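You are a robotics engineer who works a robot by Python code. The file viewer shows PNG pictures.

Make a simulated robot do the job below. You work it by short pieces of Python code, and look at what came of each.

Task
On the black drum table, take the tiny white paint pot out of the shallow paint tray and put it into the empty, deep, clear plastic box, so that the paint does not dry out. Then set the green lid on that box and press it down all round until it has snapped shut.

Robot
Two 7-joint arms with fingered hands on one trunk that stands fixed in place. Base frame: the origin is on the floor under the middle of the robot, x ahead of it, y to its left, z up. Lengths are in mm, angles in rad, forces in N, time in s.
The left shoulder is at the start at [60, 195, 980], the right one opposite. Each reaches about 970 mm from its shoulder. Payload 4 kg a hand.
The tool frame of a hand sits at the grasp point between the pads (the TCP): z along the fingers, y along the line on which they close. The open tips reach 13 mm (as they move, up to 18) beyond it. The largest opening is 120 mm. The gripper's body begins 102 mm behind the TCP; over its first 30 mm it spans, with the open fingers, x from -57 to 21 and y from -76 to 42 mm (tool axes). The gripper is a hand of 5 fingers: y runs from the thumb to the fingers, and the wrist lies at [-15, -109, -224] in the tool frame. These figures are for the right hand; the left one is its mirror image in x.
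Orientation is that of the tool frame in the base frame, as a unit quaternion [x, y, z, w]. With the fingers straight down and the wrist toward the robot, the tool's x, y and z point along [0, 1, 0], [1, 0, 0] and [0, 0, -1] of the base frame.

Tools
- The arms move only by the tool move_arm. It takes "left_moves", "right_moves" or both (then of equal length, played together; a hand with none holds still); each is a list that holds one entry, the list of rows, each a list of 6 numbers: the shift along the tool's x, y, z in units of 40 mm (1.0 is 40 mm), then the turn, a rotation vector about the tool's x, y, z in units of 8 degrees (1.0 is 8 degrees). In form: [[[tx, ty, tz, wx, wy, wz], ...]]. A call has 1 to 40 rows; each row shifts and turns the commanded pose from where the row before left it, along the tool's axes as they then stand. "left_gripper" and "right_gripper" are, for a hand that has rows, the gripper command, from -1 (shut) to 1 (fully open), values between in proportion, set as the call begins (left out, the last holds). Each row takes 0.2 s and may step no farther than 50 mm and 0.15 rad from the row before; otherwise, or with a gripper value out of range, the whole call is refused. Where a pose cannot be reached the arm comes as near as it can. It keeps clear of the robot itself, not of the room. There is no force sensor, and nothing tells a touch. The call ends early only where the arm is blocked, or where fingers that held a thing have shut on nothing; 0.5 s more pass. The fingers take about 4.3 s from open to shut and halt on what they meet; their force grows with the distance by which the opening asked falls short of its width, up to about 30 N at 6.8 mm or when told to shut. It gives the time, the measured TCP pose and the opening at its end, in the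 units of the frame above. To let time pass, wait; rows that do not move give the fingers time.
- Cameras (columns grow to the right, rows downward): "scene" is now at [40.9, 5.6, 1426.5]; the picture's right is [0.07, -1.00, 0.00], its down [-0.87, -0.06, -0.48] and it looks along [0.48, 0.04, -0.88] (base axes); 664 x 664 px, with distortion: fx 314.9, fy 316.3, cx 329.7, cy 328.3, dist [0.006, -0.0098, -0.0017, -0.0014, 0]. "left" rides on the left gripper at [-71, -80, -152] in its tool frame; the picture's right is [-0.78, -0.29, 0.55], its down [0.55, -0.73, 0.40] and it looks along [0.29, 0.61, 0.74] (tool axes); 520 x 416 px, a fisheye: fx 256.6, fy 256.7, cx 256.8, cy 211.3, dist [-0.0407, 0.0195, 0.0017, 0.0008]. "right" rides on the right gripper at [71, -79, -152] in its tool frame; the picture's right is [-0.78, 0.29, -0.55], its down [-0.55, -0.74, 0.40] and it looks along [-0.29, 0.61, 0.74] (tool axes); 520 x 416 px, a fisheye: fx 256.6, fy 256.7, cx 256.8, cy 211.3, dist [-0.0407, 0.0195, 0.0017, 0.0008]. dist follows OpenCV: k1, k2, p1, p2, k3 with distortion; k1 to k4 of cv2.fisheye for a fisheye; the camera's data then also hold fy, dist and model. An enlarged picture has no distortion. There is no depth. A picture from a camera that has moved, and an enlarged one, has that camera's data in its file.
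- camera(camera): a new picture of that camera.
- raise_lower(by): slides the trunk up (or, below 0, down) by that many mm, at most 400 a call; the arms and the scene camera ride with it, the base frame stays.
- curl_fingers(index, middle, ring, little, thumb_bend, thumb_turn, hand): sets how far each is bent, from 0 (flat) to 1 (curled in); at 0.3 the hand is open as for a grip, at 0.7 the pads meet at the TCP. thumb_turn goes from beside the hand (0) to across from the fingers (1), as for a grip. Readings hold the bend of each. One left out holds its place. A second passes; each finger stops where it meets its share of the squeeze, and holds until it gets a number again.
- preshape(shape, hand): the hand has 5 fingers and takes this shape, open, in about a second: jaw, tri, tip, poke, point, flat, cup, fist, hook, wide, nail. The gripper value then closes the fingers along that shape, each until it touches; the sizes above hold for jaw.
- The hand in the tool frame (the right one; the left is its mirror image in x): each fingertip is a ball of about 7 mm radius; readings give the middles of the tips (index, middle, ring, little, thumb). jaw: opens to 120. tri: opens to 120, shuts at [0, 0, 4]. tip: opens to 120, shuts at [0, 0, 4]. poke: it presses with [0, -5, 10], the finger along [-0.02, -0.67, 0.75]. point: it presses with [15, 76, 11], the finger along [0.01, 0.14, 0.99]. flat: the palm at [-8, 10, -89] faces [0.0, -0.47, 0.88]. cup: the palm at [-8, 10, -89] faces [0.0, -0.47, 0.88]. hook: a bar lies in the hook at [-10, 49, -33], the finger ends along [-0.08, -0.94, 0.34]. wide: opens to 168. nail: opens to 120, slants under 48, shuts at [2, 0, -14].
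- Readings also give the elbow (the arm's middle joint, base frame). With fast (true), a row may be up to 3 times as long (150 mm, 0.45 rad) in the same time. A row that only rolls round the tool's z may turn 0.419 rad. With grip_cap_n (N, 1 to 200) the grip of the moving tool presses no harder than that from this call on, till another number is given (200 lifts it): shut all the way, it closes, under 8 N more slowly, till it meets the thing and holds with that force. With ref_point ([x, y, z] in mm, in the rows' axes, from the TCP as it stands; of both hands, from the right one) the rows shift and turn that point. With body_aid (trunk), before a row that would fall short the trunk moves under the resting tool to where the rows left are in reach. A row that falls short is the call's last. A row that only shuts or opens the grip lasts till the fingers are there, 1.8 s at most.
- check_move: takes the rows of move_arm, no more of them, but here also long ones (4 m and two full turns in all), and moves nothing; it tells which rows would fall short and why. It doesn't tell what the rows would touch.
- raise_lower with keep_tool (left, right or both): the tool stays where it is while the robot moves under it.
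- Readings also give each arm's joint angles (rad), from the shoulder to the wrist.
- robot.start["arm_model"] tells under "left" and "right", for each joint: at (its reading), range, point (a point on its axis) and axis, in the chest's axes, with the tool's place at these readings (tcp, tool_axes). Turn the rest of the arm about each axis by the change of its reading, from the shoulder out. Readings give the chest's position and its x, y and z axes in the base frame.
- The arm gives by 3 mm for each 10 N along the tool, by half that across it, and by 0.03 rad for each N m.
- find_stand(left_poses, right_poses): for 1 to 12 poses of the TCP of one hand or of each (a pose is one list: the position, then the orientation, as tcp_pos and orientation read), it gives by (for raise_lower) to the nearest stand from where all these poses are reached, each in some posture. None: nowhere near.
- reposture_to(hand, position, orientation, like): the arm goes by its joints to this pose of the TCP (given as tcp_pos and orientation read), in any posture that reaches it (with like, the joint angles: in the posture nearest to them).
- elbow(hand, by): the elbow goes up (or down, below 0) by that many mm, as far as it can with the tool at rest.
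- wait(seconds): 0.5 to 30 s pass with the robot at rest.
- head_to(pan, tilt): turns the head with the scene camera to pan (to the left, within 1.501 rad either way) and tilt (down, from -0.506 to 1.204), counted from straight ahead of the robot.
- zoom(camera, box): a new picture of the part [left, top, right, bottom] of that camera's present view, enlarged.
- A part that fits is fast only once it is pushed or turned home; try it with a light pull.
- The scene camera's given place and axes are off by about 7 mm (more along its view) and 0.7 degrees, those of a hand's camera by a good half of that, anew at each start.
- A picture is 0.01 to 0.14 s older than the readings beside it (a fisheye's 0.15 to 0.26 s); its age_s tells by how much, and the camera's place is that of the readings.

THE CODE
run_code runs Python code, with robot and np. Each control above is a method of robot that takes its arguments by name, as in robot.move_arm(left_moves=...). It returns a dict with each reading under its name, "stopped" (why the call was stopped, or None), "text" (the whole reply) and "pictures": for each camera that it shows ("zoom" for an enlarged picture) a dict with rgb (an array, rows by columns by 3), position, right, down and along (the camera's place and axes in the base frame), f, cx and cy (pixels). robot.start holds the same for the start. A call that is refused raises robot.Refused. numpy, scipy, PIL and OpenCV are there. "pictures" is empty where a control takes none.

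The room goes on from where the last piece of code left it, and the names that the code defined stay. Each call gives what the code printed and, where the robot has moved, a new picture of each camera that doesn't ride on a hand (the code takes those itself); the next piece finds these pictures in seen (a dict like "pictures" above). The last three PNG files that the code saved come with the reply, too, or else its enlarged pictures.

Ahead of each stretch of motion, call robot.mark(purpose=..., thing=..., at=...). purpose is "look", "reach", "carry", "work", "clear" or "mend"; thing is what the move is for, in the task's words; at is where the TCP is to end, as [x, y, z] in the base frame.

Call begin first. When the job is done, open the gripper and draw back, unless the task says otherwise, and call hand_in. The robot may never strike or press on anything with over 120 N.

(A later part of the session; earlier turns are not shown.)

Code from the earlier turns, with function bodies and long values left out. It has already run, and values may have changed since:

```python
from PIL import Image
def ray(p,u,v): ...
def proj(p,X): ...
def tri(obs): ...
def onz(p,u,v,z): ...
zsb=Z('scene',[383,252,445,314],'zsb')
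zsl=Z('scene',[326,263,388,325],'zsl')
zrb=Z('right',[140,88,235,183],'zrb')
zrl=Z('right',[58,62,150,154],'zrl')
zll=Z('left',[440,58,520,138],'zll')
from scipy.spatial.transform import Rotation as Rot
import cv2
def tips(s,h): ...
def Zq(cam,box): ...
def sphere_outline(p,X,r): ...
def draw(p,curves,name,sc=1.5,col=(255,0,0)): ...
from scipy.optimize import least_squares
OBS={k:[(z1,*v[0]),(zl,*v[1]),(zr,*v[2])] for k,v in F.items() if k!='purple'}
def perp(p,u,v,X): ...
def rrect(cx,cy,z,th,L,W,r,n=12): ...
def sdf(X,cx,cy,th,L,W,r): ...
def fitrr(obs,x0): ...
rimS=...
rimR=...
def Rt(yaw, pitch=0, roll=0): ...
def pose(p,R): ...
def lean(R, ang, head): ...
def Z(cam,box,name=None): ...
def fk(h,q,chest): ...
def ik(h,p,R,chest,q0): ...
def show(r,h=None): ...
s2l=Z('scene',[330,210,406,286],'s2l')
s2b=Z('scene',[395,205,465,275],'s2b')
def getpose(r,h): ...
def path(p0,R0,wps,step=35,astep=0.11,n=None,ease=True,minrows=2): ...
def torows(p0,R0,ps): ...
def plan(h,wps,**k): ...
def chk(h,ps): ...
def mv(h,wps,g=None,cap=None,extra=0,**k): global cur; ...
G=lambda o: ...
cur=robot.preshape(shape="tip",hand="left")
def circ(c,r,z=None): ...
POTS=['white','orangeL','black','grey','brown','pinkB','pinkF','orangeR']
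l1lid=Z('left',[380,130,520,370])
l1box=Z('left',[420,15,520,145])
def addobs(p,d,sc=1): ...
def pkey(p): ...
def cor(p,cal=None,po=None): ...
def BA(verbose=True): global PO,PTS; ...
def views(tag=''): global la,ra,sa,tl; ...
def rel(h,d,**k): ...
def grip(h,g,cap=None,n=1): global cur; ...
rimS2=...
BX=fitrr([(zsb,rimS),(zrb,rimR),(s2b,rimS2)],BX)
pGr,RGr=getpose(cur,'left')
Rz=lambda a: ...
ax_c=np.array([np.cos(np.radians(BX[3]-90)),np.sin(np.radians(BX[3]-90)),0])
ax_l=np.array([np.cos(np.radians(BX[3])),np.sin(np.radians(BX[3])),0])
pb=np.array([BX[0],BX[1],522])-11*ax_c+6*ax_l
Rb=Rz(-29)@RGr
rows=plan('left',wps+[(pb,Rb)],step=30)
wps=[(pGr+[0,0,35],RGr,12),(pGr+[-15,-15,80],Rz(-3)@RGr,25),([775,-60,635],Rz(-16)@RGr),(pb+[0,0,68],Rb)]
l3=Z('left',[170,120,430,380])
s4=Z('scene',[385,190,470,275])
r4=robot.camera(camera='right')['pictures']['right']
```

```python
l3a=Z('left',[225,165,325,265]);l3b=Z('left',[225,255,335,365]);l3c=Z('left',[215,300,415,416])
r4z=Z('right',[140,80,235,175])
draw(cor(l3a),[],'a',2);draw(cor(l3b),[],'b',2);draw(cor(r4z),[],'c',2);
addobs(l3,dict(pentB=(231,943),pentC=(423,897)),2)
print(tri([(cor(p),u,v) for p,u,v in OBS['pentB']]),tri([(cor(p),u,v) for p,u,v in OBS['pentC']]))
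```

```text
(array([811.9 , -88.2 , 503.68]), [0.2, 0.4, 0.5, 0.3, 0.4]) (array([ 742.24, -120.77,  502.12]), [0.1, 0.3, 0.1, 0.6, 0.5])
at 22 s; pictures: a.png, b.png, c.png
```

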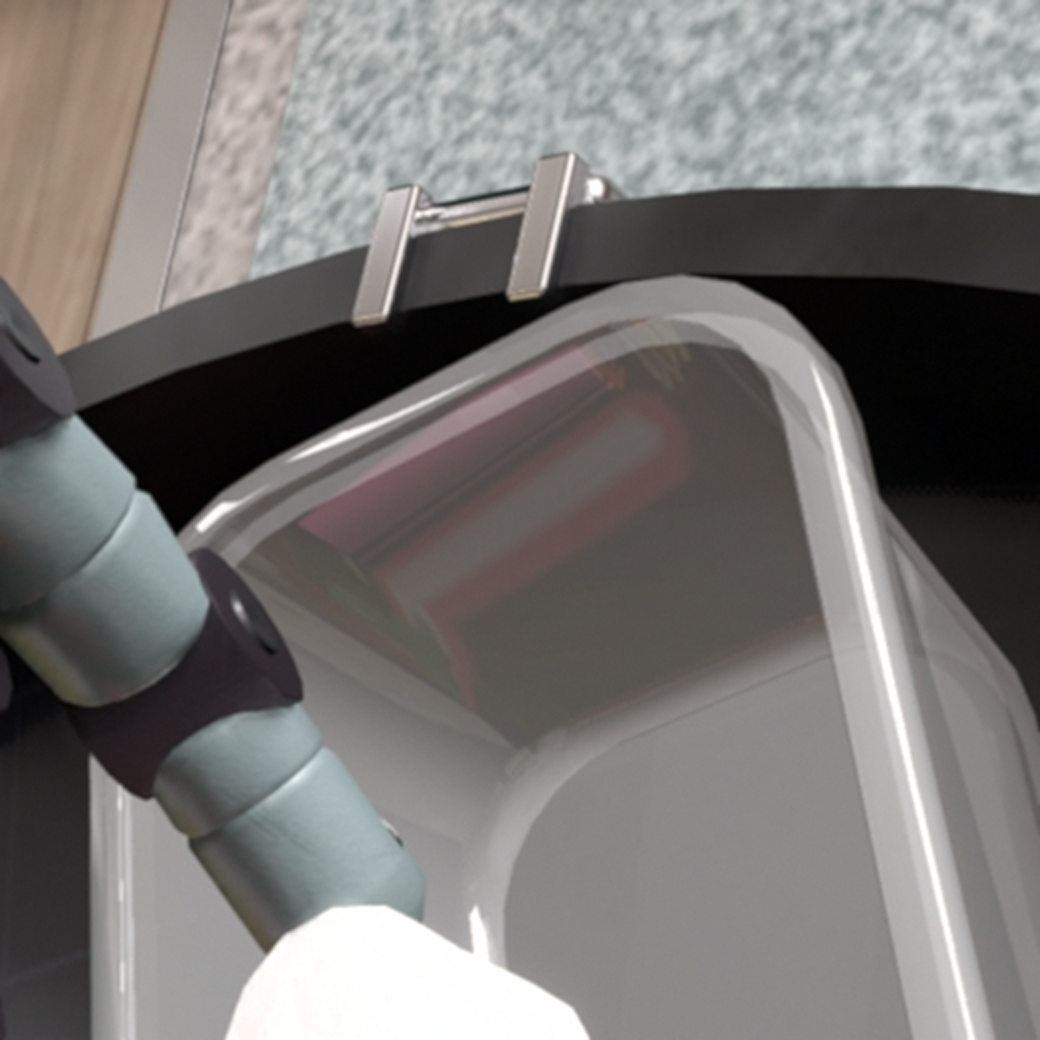

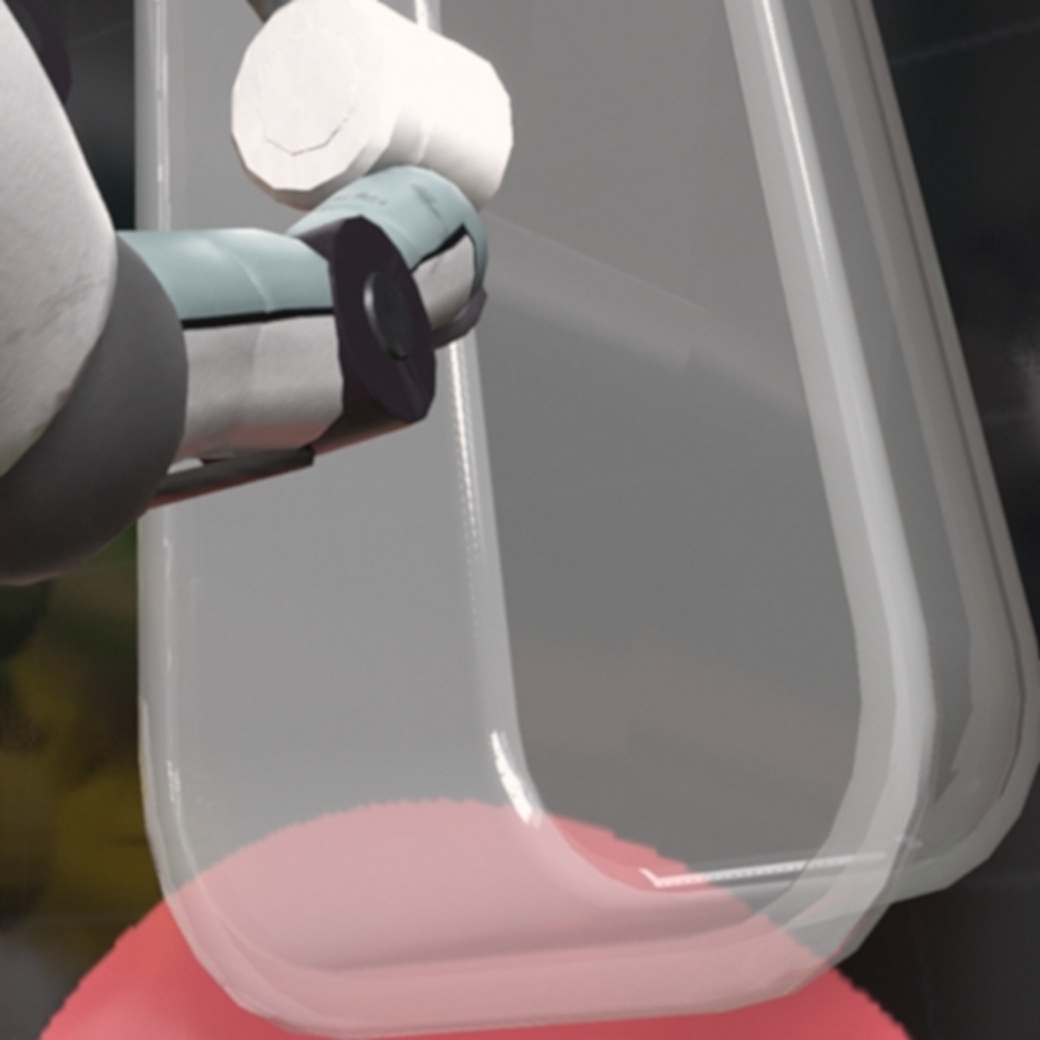

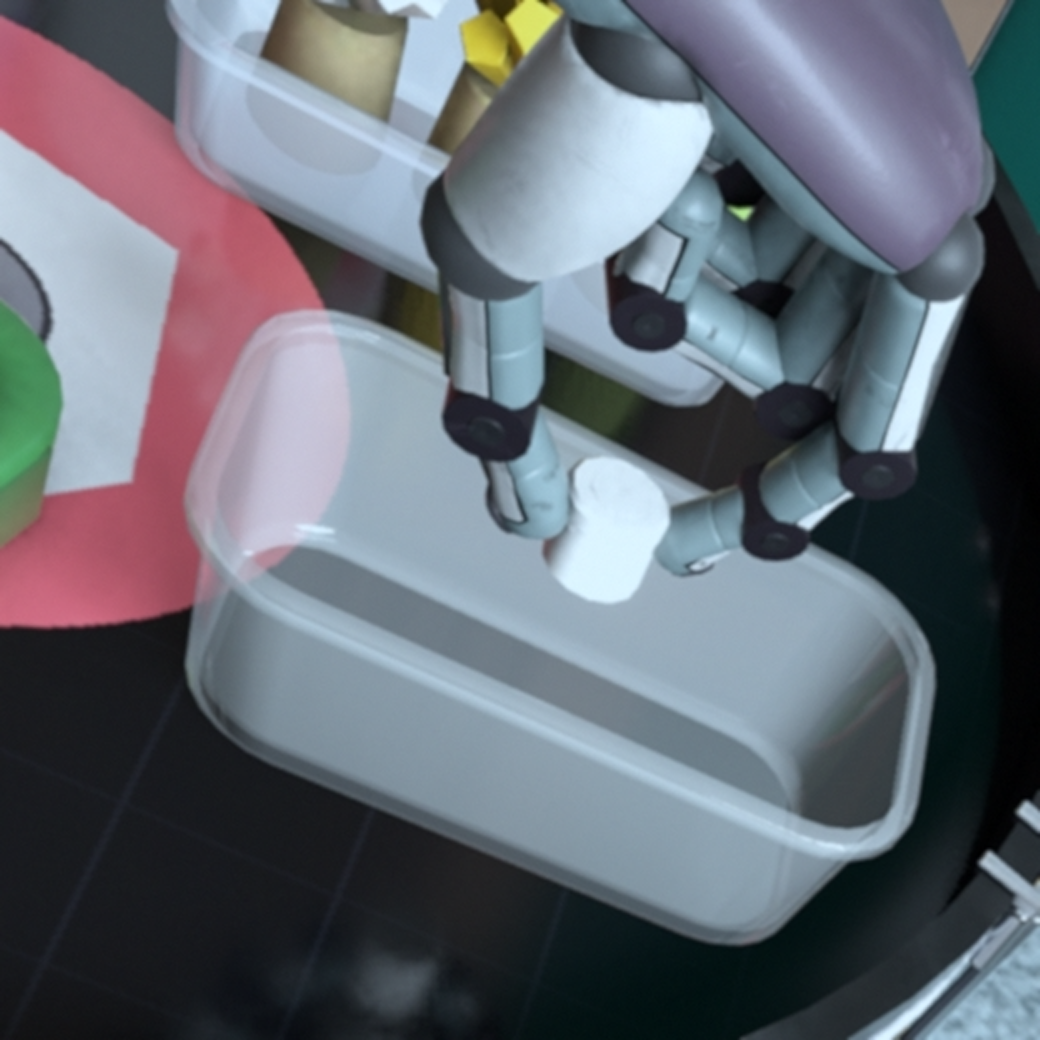

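```python
p0,R0=getpose(cur,'left')
tgt=np.array([734.5,-217.5,521.5])
robot.mark(purpose="carry",thing="white paint pot",at=[float(v) for v in tgt])
mv('left',[(tgt+[0,0,12],R0,16),(tgt,R0,6)])
l5=Z('left',[200,150,400,350]);s5=Z('scene',[390,195,470,275]);r5=Z('right',[140,80,235,175])
draw(cor(l5),[rrect(*BX)],'a',2);draw(cor(s5),[rrect(*BX)],'b',1.5);draw(cor(r5),[rrect(*BX)],'c',2);
```

```text
8 rows
t 24.2 stopped None chest [1.9, 0.2, 780.0]
{'left_tcp_pos': [735.0, -216.3, 522.5], 'left_orientation': [0.964, 0.259, 0.039, 0.039], 'left_opening': 17.2, 'left_shape': 'tip', 'left_bend': [0.64, 1.0, 1.0, 1.0, 0.64, 1.0], 'left_fingertips': [[0.0, 15.1, 5.1], [8.7, -4.8, -70.1], [25.2, -6.2, -79.2], [38.3, -6.8, -83.6], [-0.8, -16.4, 3.3]], 'left_joint angles': [-0.291, 1.356, 0.442, 0.976, -0.686, 0.433, -0.279], 'left_elbow': [391.8, 100.9, 857.3], "left joints allow a turn about the tool's z of": [0.349, -1.571]}
at 24 s; pictures: scene, a.png, b.png, c.png
```

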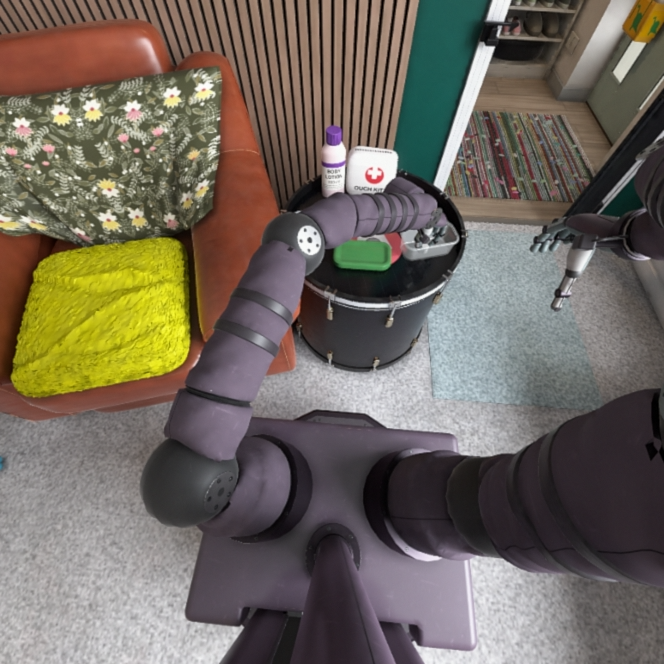

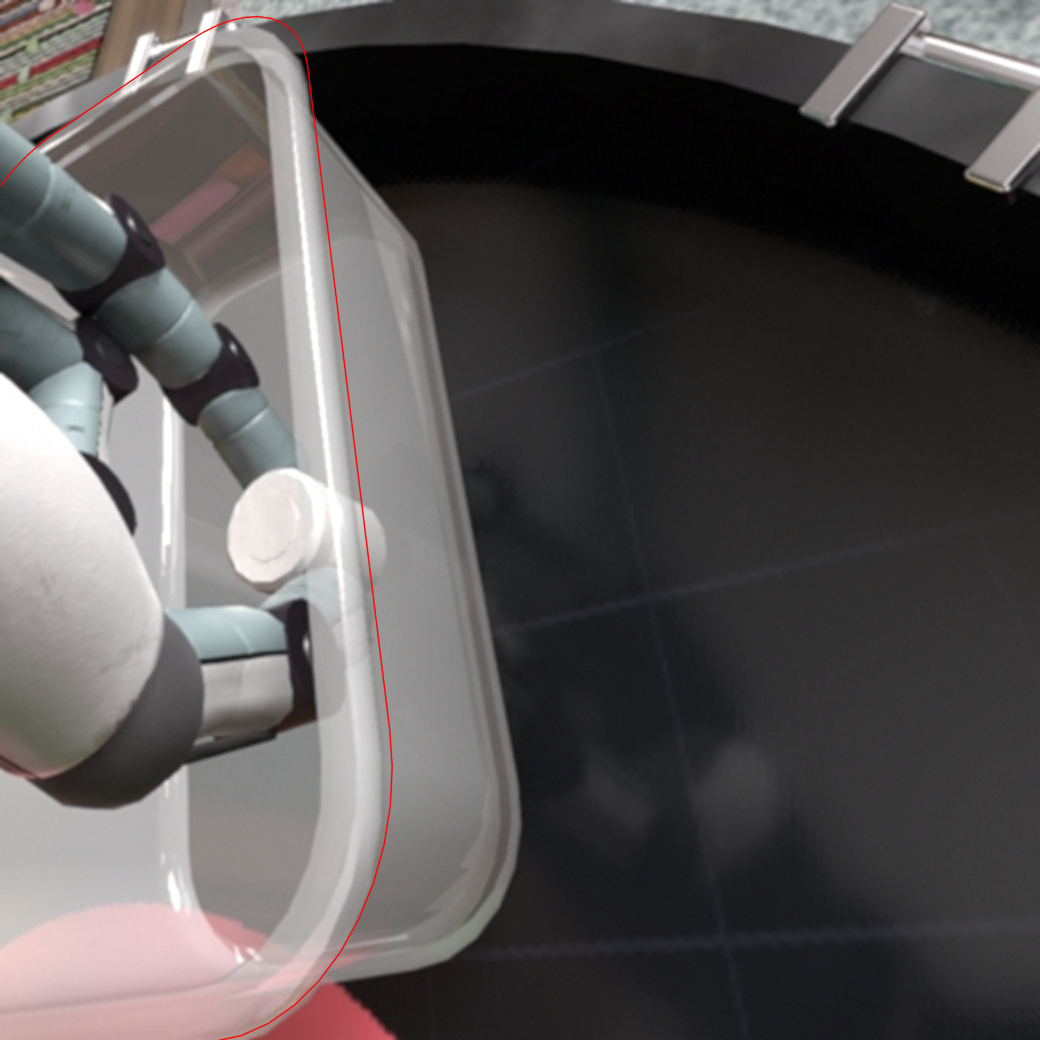

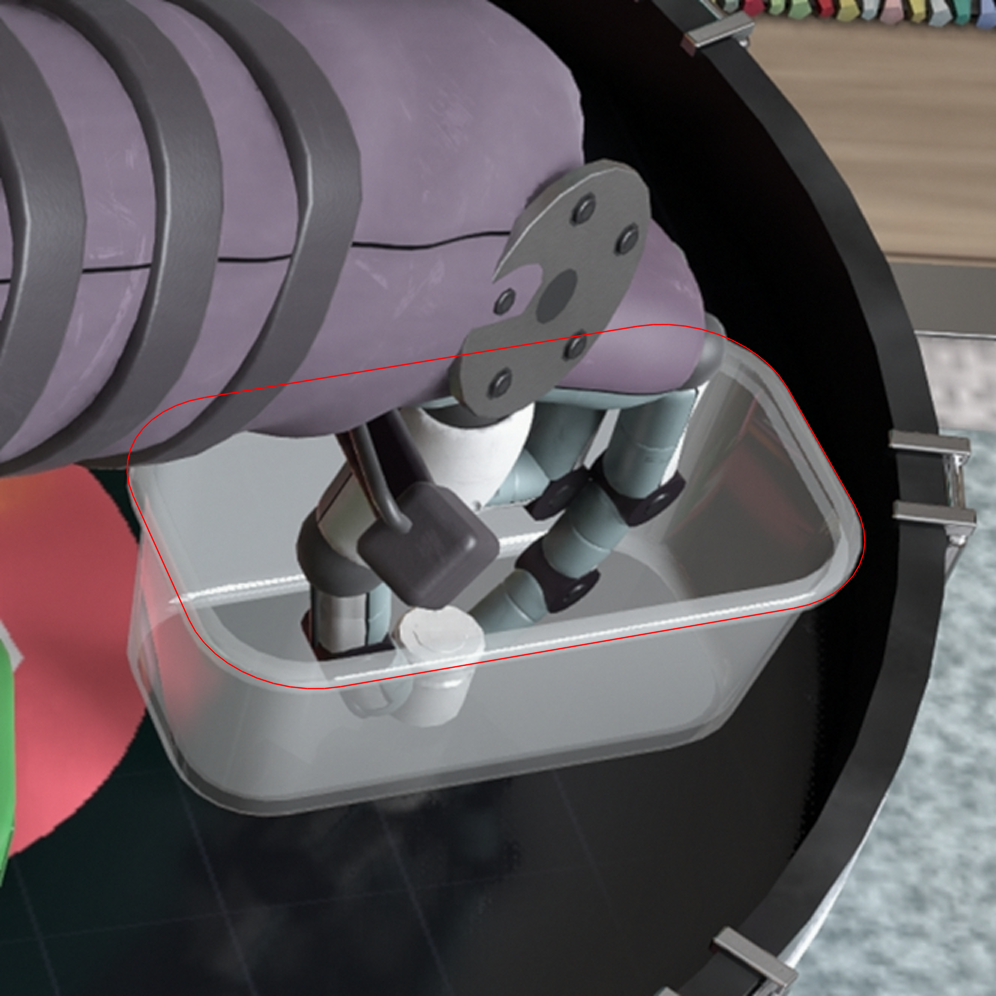

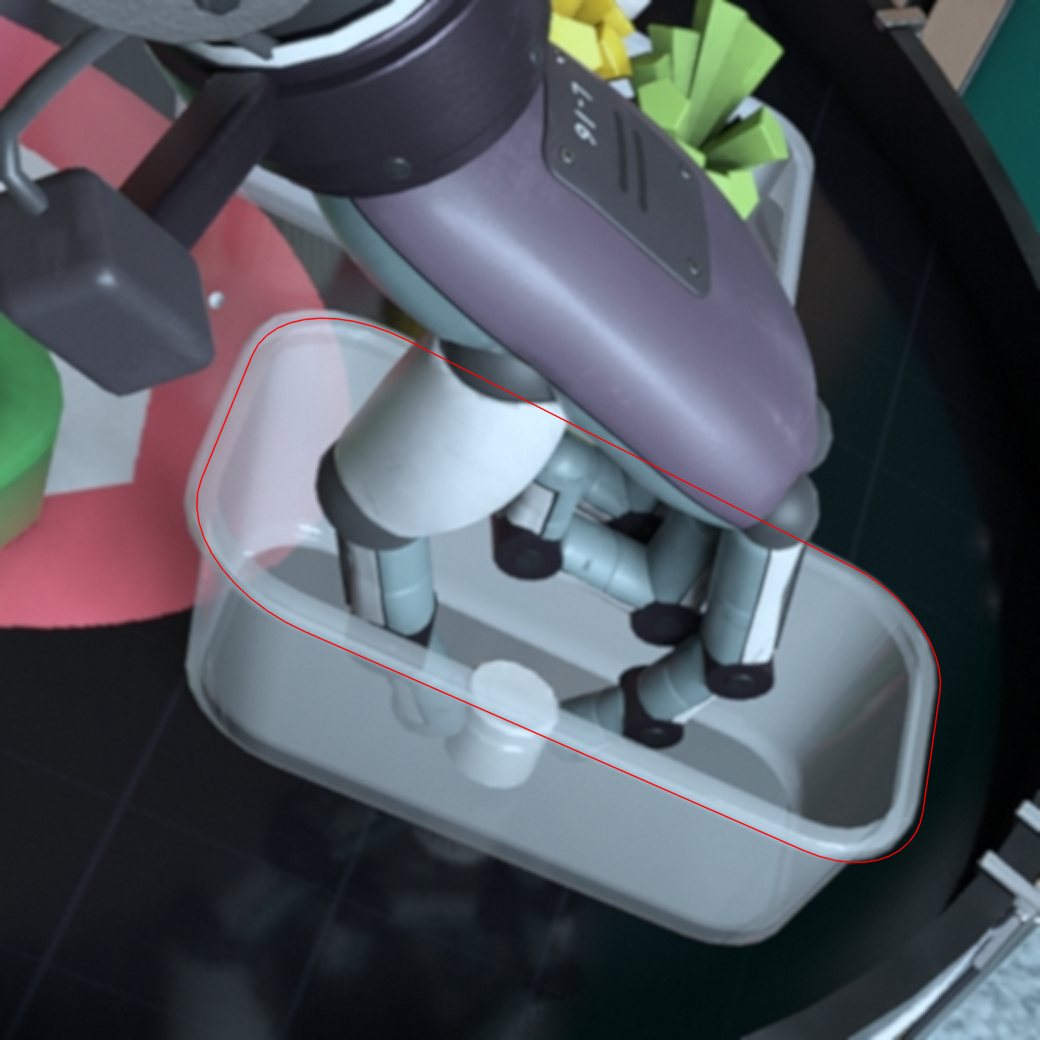

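```python
from scipy.spatial import ConvexHull
def greenmask(p):
    im=p['rgb'].astype(float);r,g,b=im[...,0],im[...,1],im[...,2]
    m=((g>r*1.25)&(g>b*1.15)&(g>48)).astype(np.uint8)
    m=cv2.morphologyEx(m,cv2.MORPH_OPEN,np.ones((3,3)))
    n,lab,st,_=cv2.connectedComponentsWithStats(m);m=(lab==1+np.argmax(st[1:,4])).astype(np.uint8)
    return m
def contour(p,stepn=8):
    m=greenmask(p);c=max(cv2.findContours(m,cv2.RETR_EXTERNAL,cv2.CHAIN_APPROX_NONE)[0],key=len)[:,0,:].astype(float)
    H=m.shape[0];c=c[(c[:,0]>2)&(c[:,1]>2)&(c[:,0]<m.shape[1]-3)&(c[:,1]<H-3)]
    return c[::stepn]
def lidrings(sh):
    L,Wd,r,h,ch,cw=sh
    return [rrect(0,0,0,0,L-2*cw,Wd-2*cw,max(r-cw,1),6),rrect(0,0,-ch,0,L,Wd,r,6),rrect(0,0,-h,0,L,Wd,r,6)]
def place(P,x):
    R=Rz(x[3])@Rot.from_rotvec([x[4],x[5],0],degrees=True).as_matrix();return P@R.T+x[:3]
def hullres(p,P,c):
    # signed distance (mm at the object) of contour rays from the hull silhouette
    uv=proj(p,P);hv=ConvexHull(uv).vertices;V=P[hv]-p['position']
    N=np.cross(V,np.roll(V,-1,0));N/=np.linalg.norm(N,axis=1)[:,None]
    ctr=P.mean(0)-p['position'];N*=-np.sign(N@ctr)[:,None]
    D=p['along']+np.outer((c[:,0]-p['cx'])/p['f'],p['right'])+np.outer((c[:,1]-p['cy'])/p['f'],p['down']);D/=np.linalg.norm(D,axis=1)[:,None]
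    return (D@N.T).max(1)*np.linalg.norm(ctr)
BA(False)
vs=[zsl,s2l,zrl,zll,l1lid,l3c];cs=[contour(p) for p in vs];cv_=[cor(p) for p in vs]
def f(x):
    P=place(np.vstack(lidrings(x[4:])),np.r_[x[:4],0,0])
    return np.concatenate([hullres(p,P,c) for p,c in zip(cv_,cs)]+[(x[8:]-[3,3])*0.5])
s=least_squares(f,[693,-29,526,90,170,96,27,14,3,3],loss='cauchy',f_scale=0.7);print(s.x,np.median(abs(s.fun)))
LP=np.r_[s.x[:4],0,0];LS=s.x[4:]
ims=[draw(p,[place(r_,LP) for r_ in lidrings(LS)],'a',700/p['rgb'].shape[1]) for p in cv_]
ims=[np.pad(i,((0,max(0,700-i.shape[0])),(0,0),(0,0)))[:700,:700] for i in ims]
Image.fromarray(np.vstack([np.hstack(ims[:3]),np.hstack(ims[3:])])).save('a.png')
```

```text
[692.5  -29.67 529.95  90.22 167.86  96.34  28.52  18.28   2.89   2.87] 0.2542128793202725
at 24 s; pictures: none, as the robot has not moved
```

View /workdir/runs/start0/a.png

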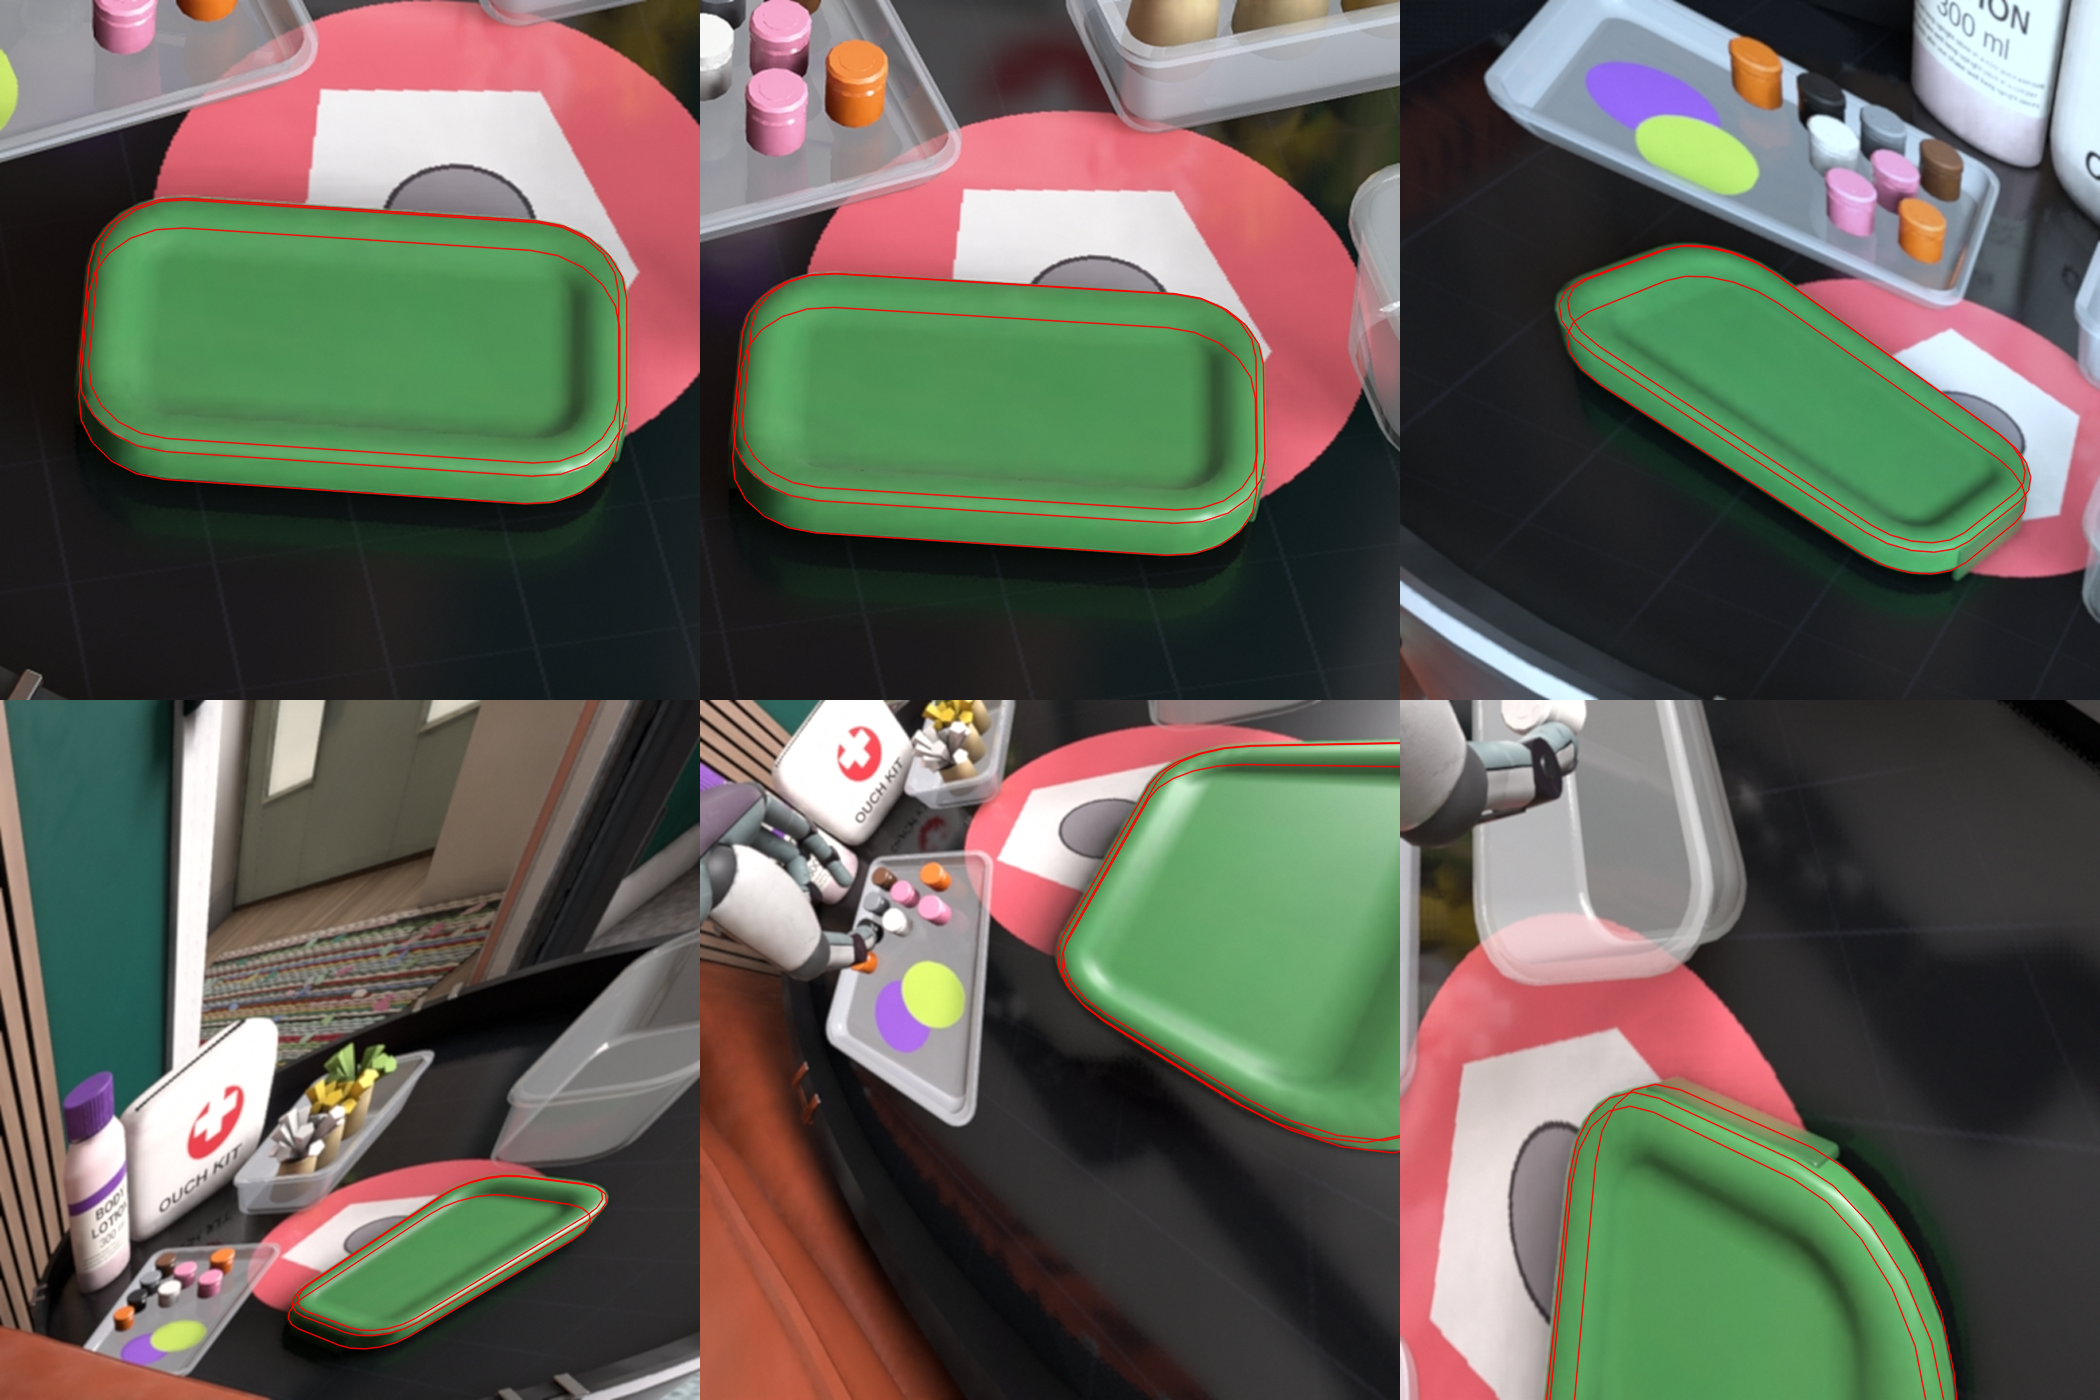

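```python
pL,RL=getpose(cur,'left');pR,RR=getpose(cur,'right')
pLid=np.array([692.5,-28.5,523.]);RLid=Rt(0.2)
def dual():
    pL,RL=getpose(cur,'left');pR,RR=getpose(cur,'right')
    psL=path(pL,RL,[(pL+[0,0,65],RL,18),([720,-120,660],RL),([680,230,710],RL)],step=38)
    psR=path(pR,RR,[([600,-150,680],RLid),(pLid+[0,0,35],RLid)],step=32)
    n=max(len(psL),len(psR)+7)
    psL=psL+[psL[-1]]*(n-len(psL));psR=[(pR,RR)]*(n-len(psR))+psR
    return psL,psR,torows(pL,RL,psL),torows(pR,RR,psR)
psL,psR,rl,rr=dual()
for a,b in zip(psL,psR):
    camL=a[0]+a[1]@[-71,-80,-152];camR=b[0]+b[1]@[71,-79,-152]
    print(a[0].round(),b[0].round(),round(min(np.linalg.norm(x-y) for x in(camL,a[0],a[0]+a[1]@[15,-109,-224]) for y in (camR,b[0]+b[1]@[0,80,-20],b[0]+b[1]@[0,40,-100],b[0]+b[1]@[-15,-109,-224]))))
print(robot.check_move(left_moves=[rl],right_moves=[rr])['text'])
print(chk('right',[(pLid+[0,0,35],RLid),(pLid,RLid),(pLid+[0,0,90],RLid),([744,-220,610],Rt(17)),([744,-220,555],Rt(17))]))
```

```text
[ 735. -216.  528.] [ 440. -353.  775.] 241
[ 735. -216.  539.] [ 440. -353.  775.] 235
[ 735. -216.  556.] [ 440. -353.  775.] 227
[ 735. -216.  573.] [ 440. -353.  775.] 220
[ 735. -215.  592.] [ 440. -353.  775.] 214
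[ 732. -196.  616.] [ 440. -353.  775.] 224
[ 726. -161.  641.] [ 440. -353.  775.] 251
[ 721. -125.  659.] [ 447. -344.  773.] 273
[716. -93. 668.] [ 461. -326.  768.] 282
[712. -61. 676.] [ 480. -302.  760.] 287
[708. -29. 683.] [ 499. -278.  751.] 291
[704.   5. 690.] [ 518. -255.  741.] 282
[700.  40. 696.] [ 536. -232.  729.] 278
[696.  75. 701.] [ 553. -210.  717.] 278
[692. 111. 705.] [ 571. -188.  704.] 284
[688. 149. 707.] [ 587. -167.  691.] 294
[684. 187. 709.] [ 603. -146.  677.] 308
[681. 216. 710.] [ 619. -125.  661.] 315
[680. 230. 710.] [ 635. -105.  644.] 305
[680. 230. 710.] [650. -85. 625.] 276
[680. 230. 710.] [664. -66. 604.] 249
[680. 230. 710.] [678. -48. 582.] 224
[680. 230. 710.] [688. -35. 566.] 207
[680. 230. 710.] [692. -29. 558.] 199
every row is in reach
left fingertips at the last pose, as now bent (base frame): [[689.0, 217.0, 708.0], [679.0, 242.0, 781.0], [693.0, 251.0, 791.0], [703.0, 259.0, 797.0], [674.0, 242.0, 707.0]]
right fingertips at the last pose, as now bent (base frame): [[760.0, -23.0, 554.0], [760.0, -40.0, 554.0], [761.0, -57.0, 559.0], [762.0, -72.0, 577.0], [626.0, -29.0, 557.0]]
right hand would fall short: row 1, 2, 3, 4, 5 (row 1: the arm would meet the other arm; short by 244.0 mm and 0.0 rad; the last pose is in reach with the trunk moved by 50.0 mm; with body_aid the robot looks for a place from which the rows are in reach)
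right fingertips at the last pose, as now bent (base frame): [[806.0, -195.0, 551.0], [811.0, -211.0, 551.0], [817.0, -227.0, 556.0], [822.0, -242.0, 574.0], [680.0, -240.0, 554.0]]
at 24 s; pictures: scene
```

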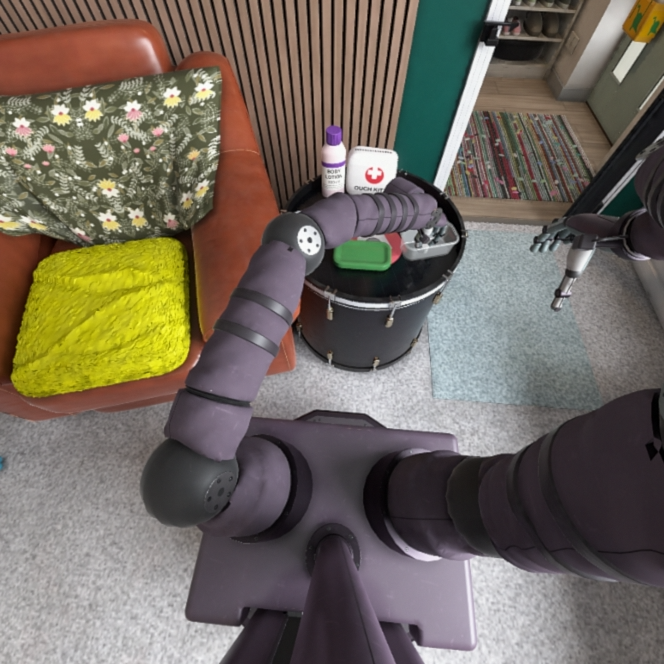

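```python
robot.mark(purpose="clear",thing="white paint pot",at=[680,240,710])
grip('left',G(34))
rel('left',[0,0,65],step=20)
if cur['stopped'] is None:
    pL,RL=getpose(cur,'left');pR,RR=getpose(cur,'right')
    psL=path(pL,RL,[([720,-120,660],RL),([680,240,710],RL)],step=38)
    psR=path(pR,RR,[([600,-150,680],RLid),(pLid+[0,0,35],RLid)],step=32)
    n=max(len(psL),len(psR)+3)
    psL=psL+[psL[-1]]*(n-len(psL));psR=[(pR,RR)]*(n-len(psR))+psR
    robot.mark(purpose="reach",thing="green lid",at=[float(v) for v in pLid])
    cur=robot.move_arm(left_moves=[torows(pL,RL,psL)],right_moves=[torows(pR,RR,psR)]);show(cur)
r6=Z('right',[120,130,400,410]);s6=Z('scene',[325,200,465,340]);l6=robot.camera(camera='left')['pictures']['left']
tr=tips(cur,'right')
cv=[place(r_,LP) for r_ in lidrings(LS)]
draw(cor(r6),cv,'a',2);draw(cor(s6),cv+[sphere_outline(s6,X,7) for X in tr],'b',1.5)
Image.fromarray(l6['rgb']).resize((1040,832),Image.LANCZOS).save('c.png')
```

```text
t 25.6 stopped None chest [2.0, 0.2, 780.0]
{'left_tcp_pos': [734.7, -216.0, 521.1], 'left_orientation': [0.964, 0.259, 0.039, 0.039], 'left_opening': 35.1, 'left_shape': 'tip', 'left_bend': [0.58, 0.93, 0.95, 0.96, 0.58, 1.0], 'left_fingertips': [[0.1, 24.1, 5.5], [7.8, -6.6, -55.4], [24.4, -10.5, -65.6], [37.6, -11.2, -74.4], [0.0, -24.1, 2.8]], 'left_joint angles': [-0.291, 1.356, 0.44, 0.976, -0.686, 0.433, -0.279], 'left_elbow': [391.3, 100.1, 856.9], "left joints allow a turn about the tool's z of": [0.349, -1.571]}
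6 rows
t 27.3 stopped None chest [1.9, 0.2, 780.0]
{'left_tcp_pos': [734.4, -218.0, 586.6], 'left_orientation': [0.964, 0.259, 0.039, 0.039], 'left_opening': 35.1, 'left_shape': 'tip', 'left_bend': [0.58, 0.93, 0.95, 0.96, 0.58, 1.0], 'left_fingertips': [[0.1, 24.1, 5.5], [7.8, -6.6, -55.4], [24.4, -10.5, -65.6], [37.2, -11.3, -73.6], [0.0, -24.1, 2.8]], 'left_joint angles': [-0.314, 1.264, 0.464, 0.984, -0.663, 0.52, -0.269], 'left_elbow': [383.7, 107.4, 894.3], "left joints allow a turn about the tool's z of": [0.349, -1.571]}
t 32.4 stopped None chest [1.6, 0.3, 779.3]
{'left_tcp_pos': [681.8, 241.8, 713.0], 'left_orientation': [0.965, 0.257, 0.039, 0.039], 'left_opening': 35.1, 'left_shape': 'tip', 'left_bend': [0.58, 0.93, 0.95, 0.96, 0.58, 1.0], 'left_fingertips': [[0.1, 24.1, 5.5], [7.8, -6.6, -55.4], [24.4, -10.5, -65.6], [37.2, -11.3, -73.6], [0.0, -24.1, 2.8]], 'left_joint angles': [0.632, 0.637, 0.864, 1.424, -0.262, 0.86, -0.986], 'left_elbow': [260.9, 392.3, 991.6], "left joints allow a turn about the tool's z of": [1.222, -2.269]}
{'right_tcp_pos': [693.7, -28.1, 559.6], 'right_orientation': [0.707, 0.708, -0.001, 0.0], 'right_opening': 119.8, 'right_shape': 'jaw', 'right_bend': [0.3, 0.3, 0.3, 0.3, 0.3, 0.97], 'right_fingertips': [[6.0, 66.7, 4.4], [-11.0, 66.7, 5.3], [-27.8, 68.2, -0.1], [-42.9, 69.6, -18.3], [-0.5, -66.3, 2.0]], 'right_joint angles': [-0.976, 1.257, -1.012, 1.464, 0.906, 0.375, -0.215], 'right_elbow': [278.7, 21.9, 956.6], "right joints allow a turn about the tool's z of": [1.92, -2.094]}
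at 32 s; pictures: scene, a.png, b.png, c.png
```

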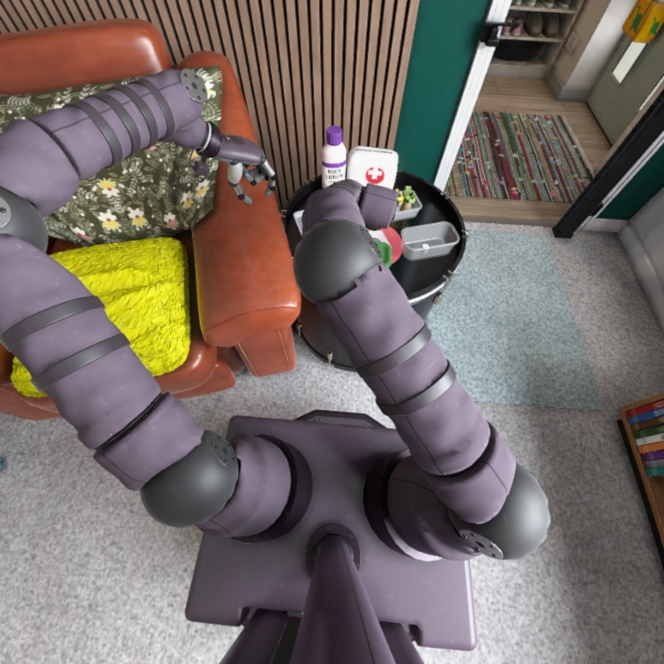

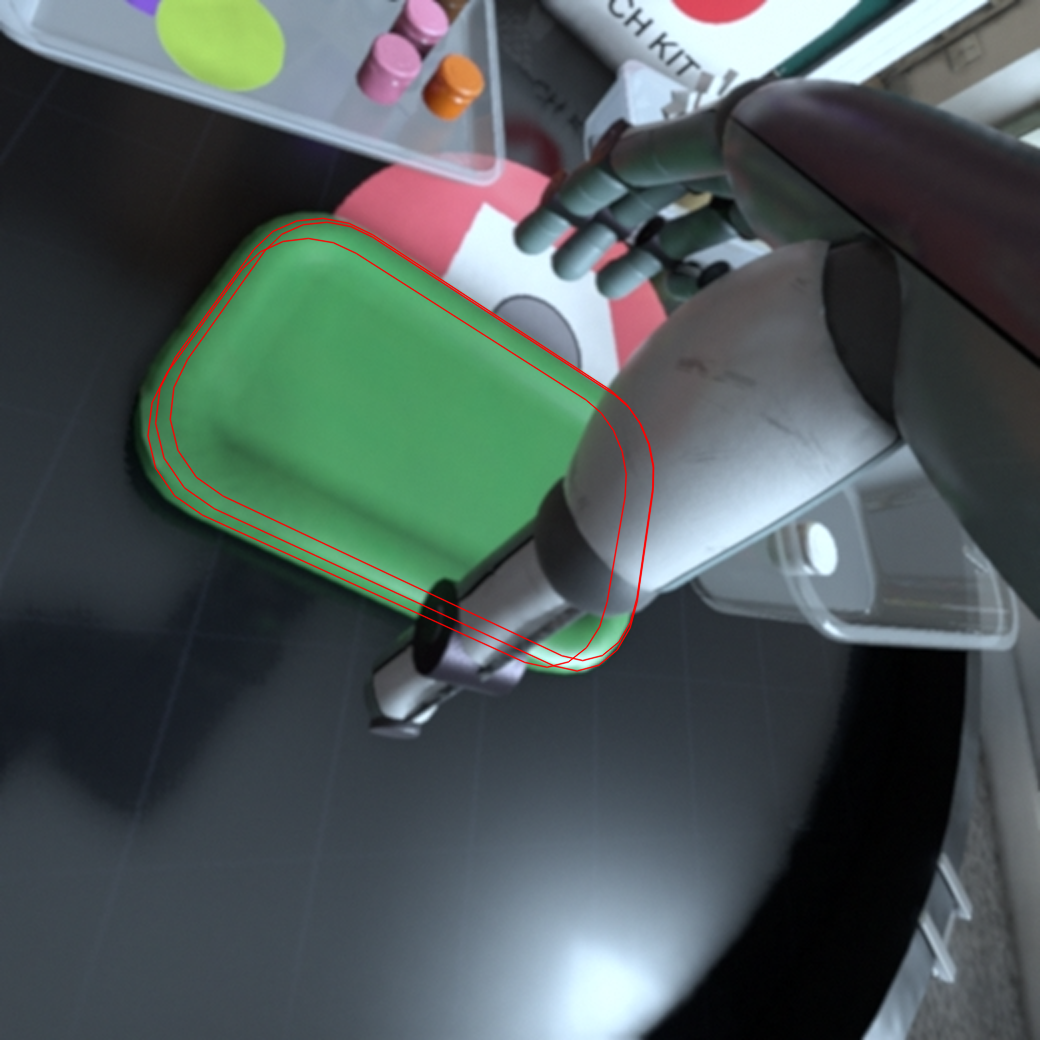

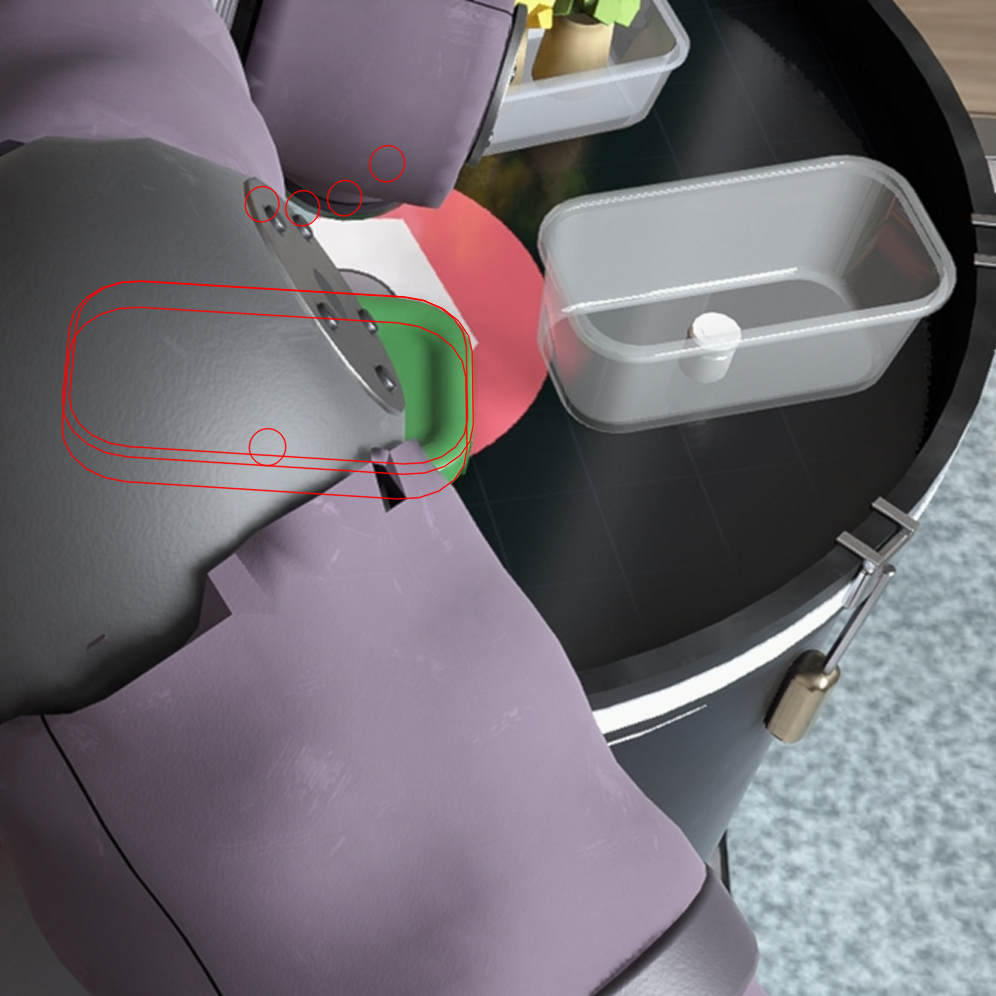

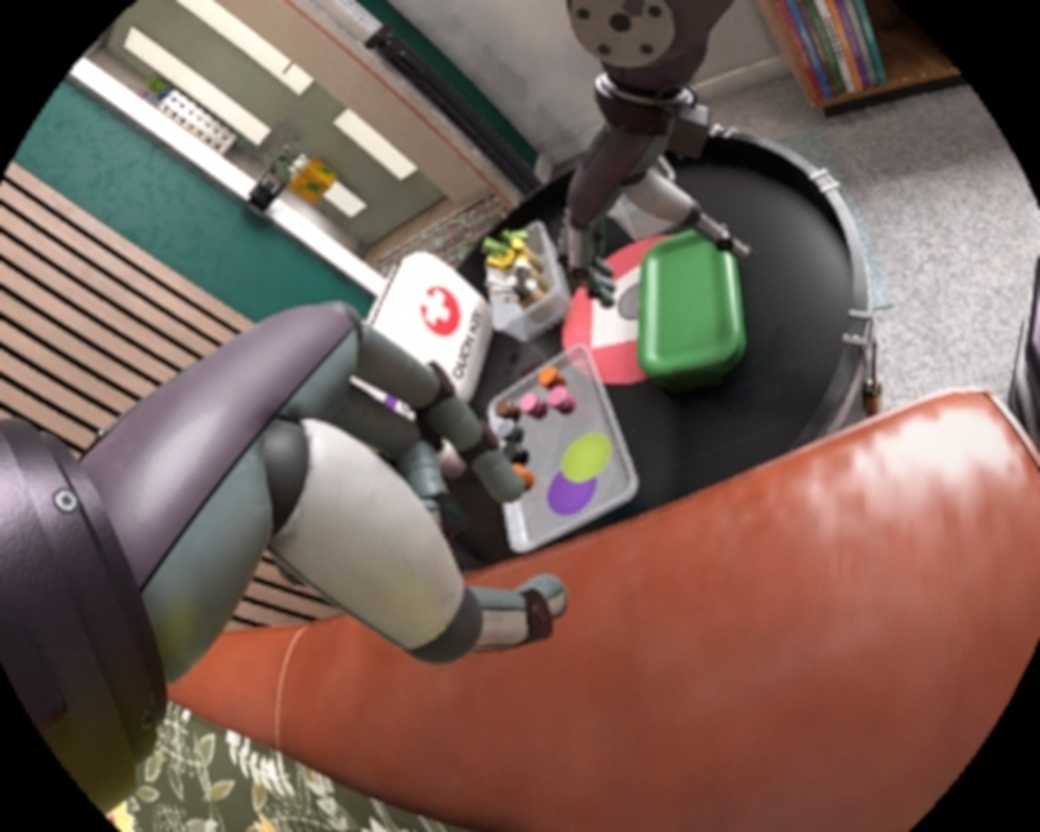

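```python
r6a=Z('right',[185,90,315,220]);l6a=Z('left',[240,100,380,240]);r6b=Z('right',[310,265,410,365]);s6b=Z('scene',[395,205,465,275])
draw(cor(r6a),[circ(PTS[k],10.5,PTS[k][2]-2) for k in POTS[1:]],'a',2)
draw(cor(l6a),cv+[sphere_outline(l6a,X,7) for X in tr]+[circ(PTS[k],10.5,PTS[k][2]-2) for k in POTS[1:]],'b',2)
draw(cor(r6b),[rrect(*BX)],'c',2);
```

```text
at 32 s; pictures: a.png, b.png, c.png
```

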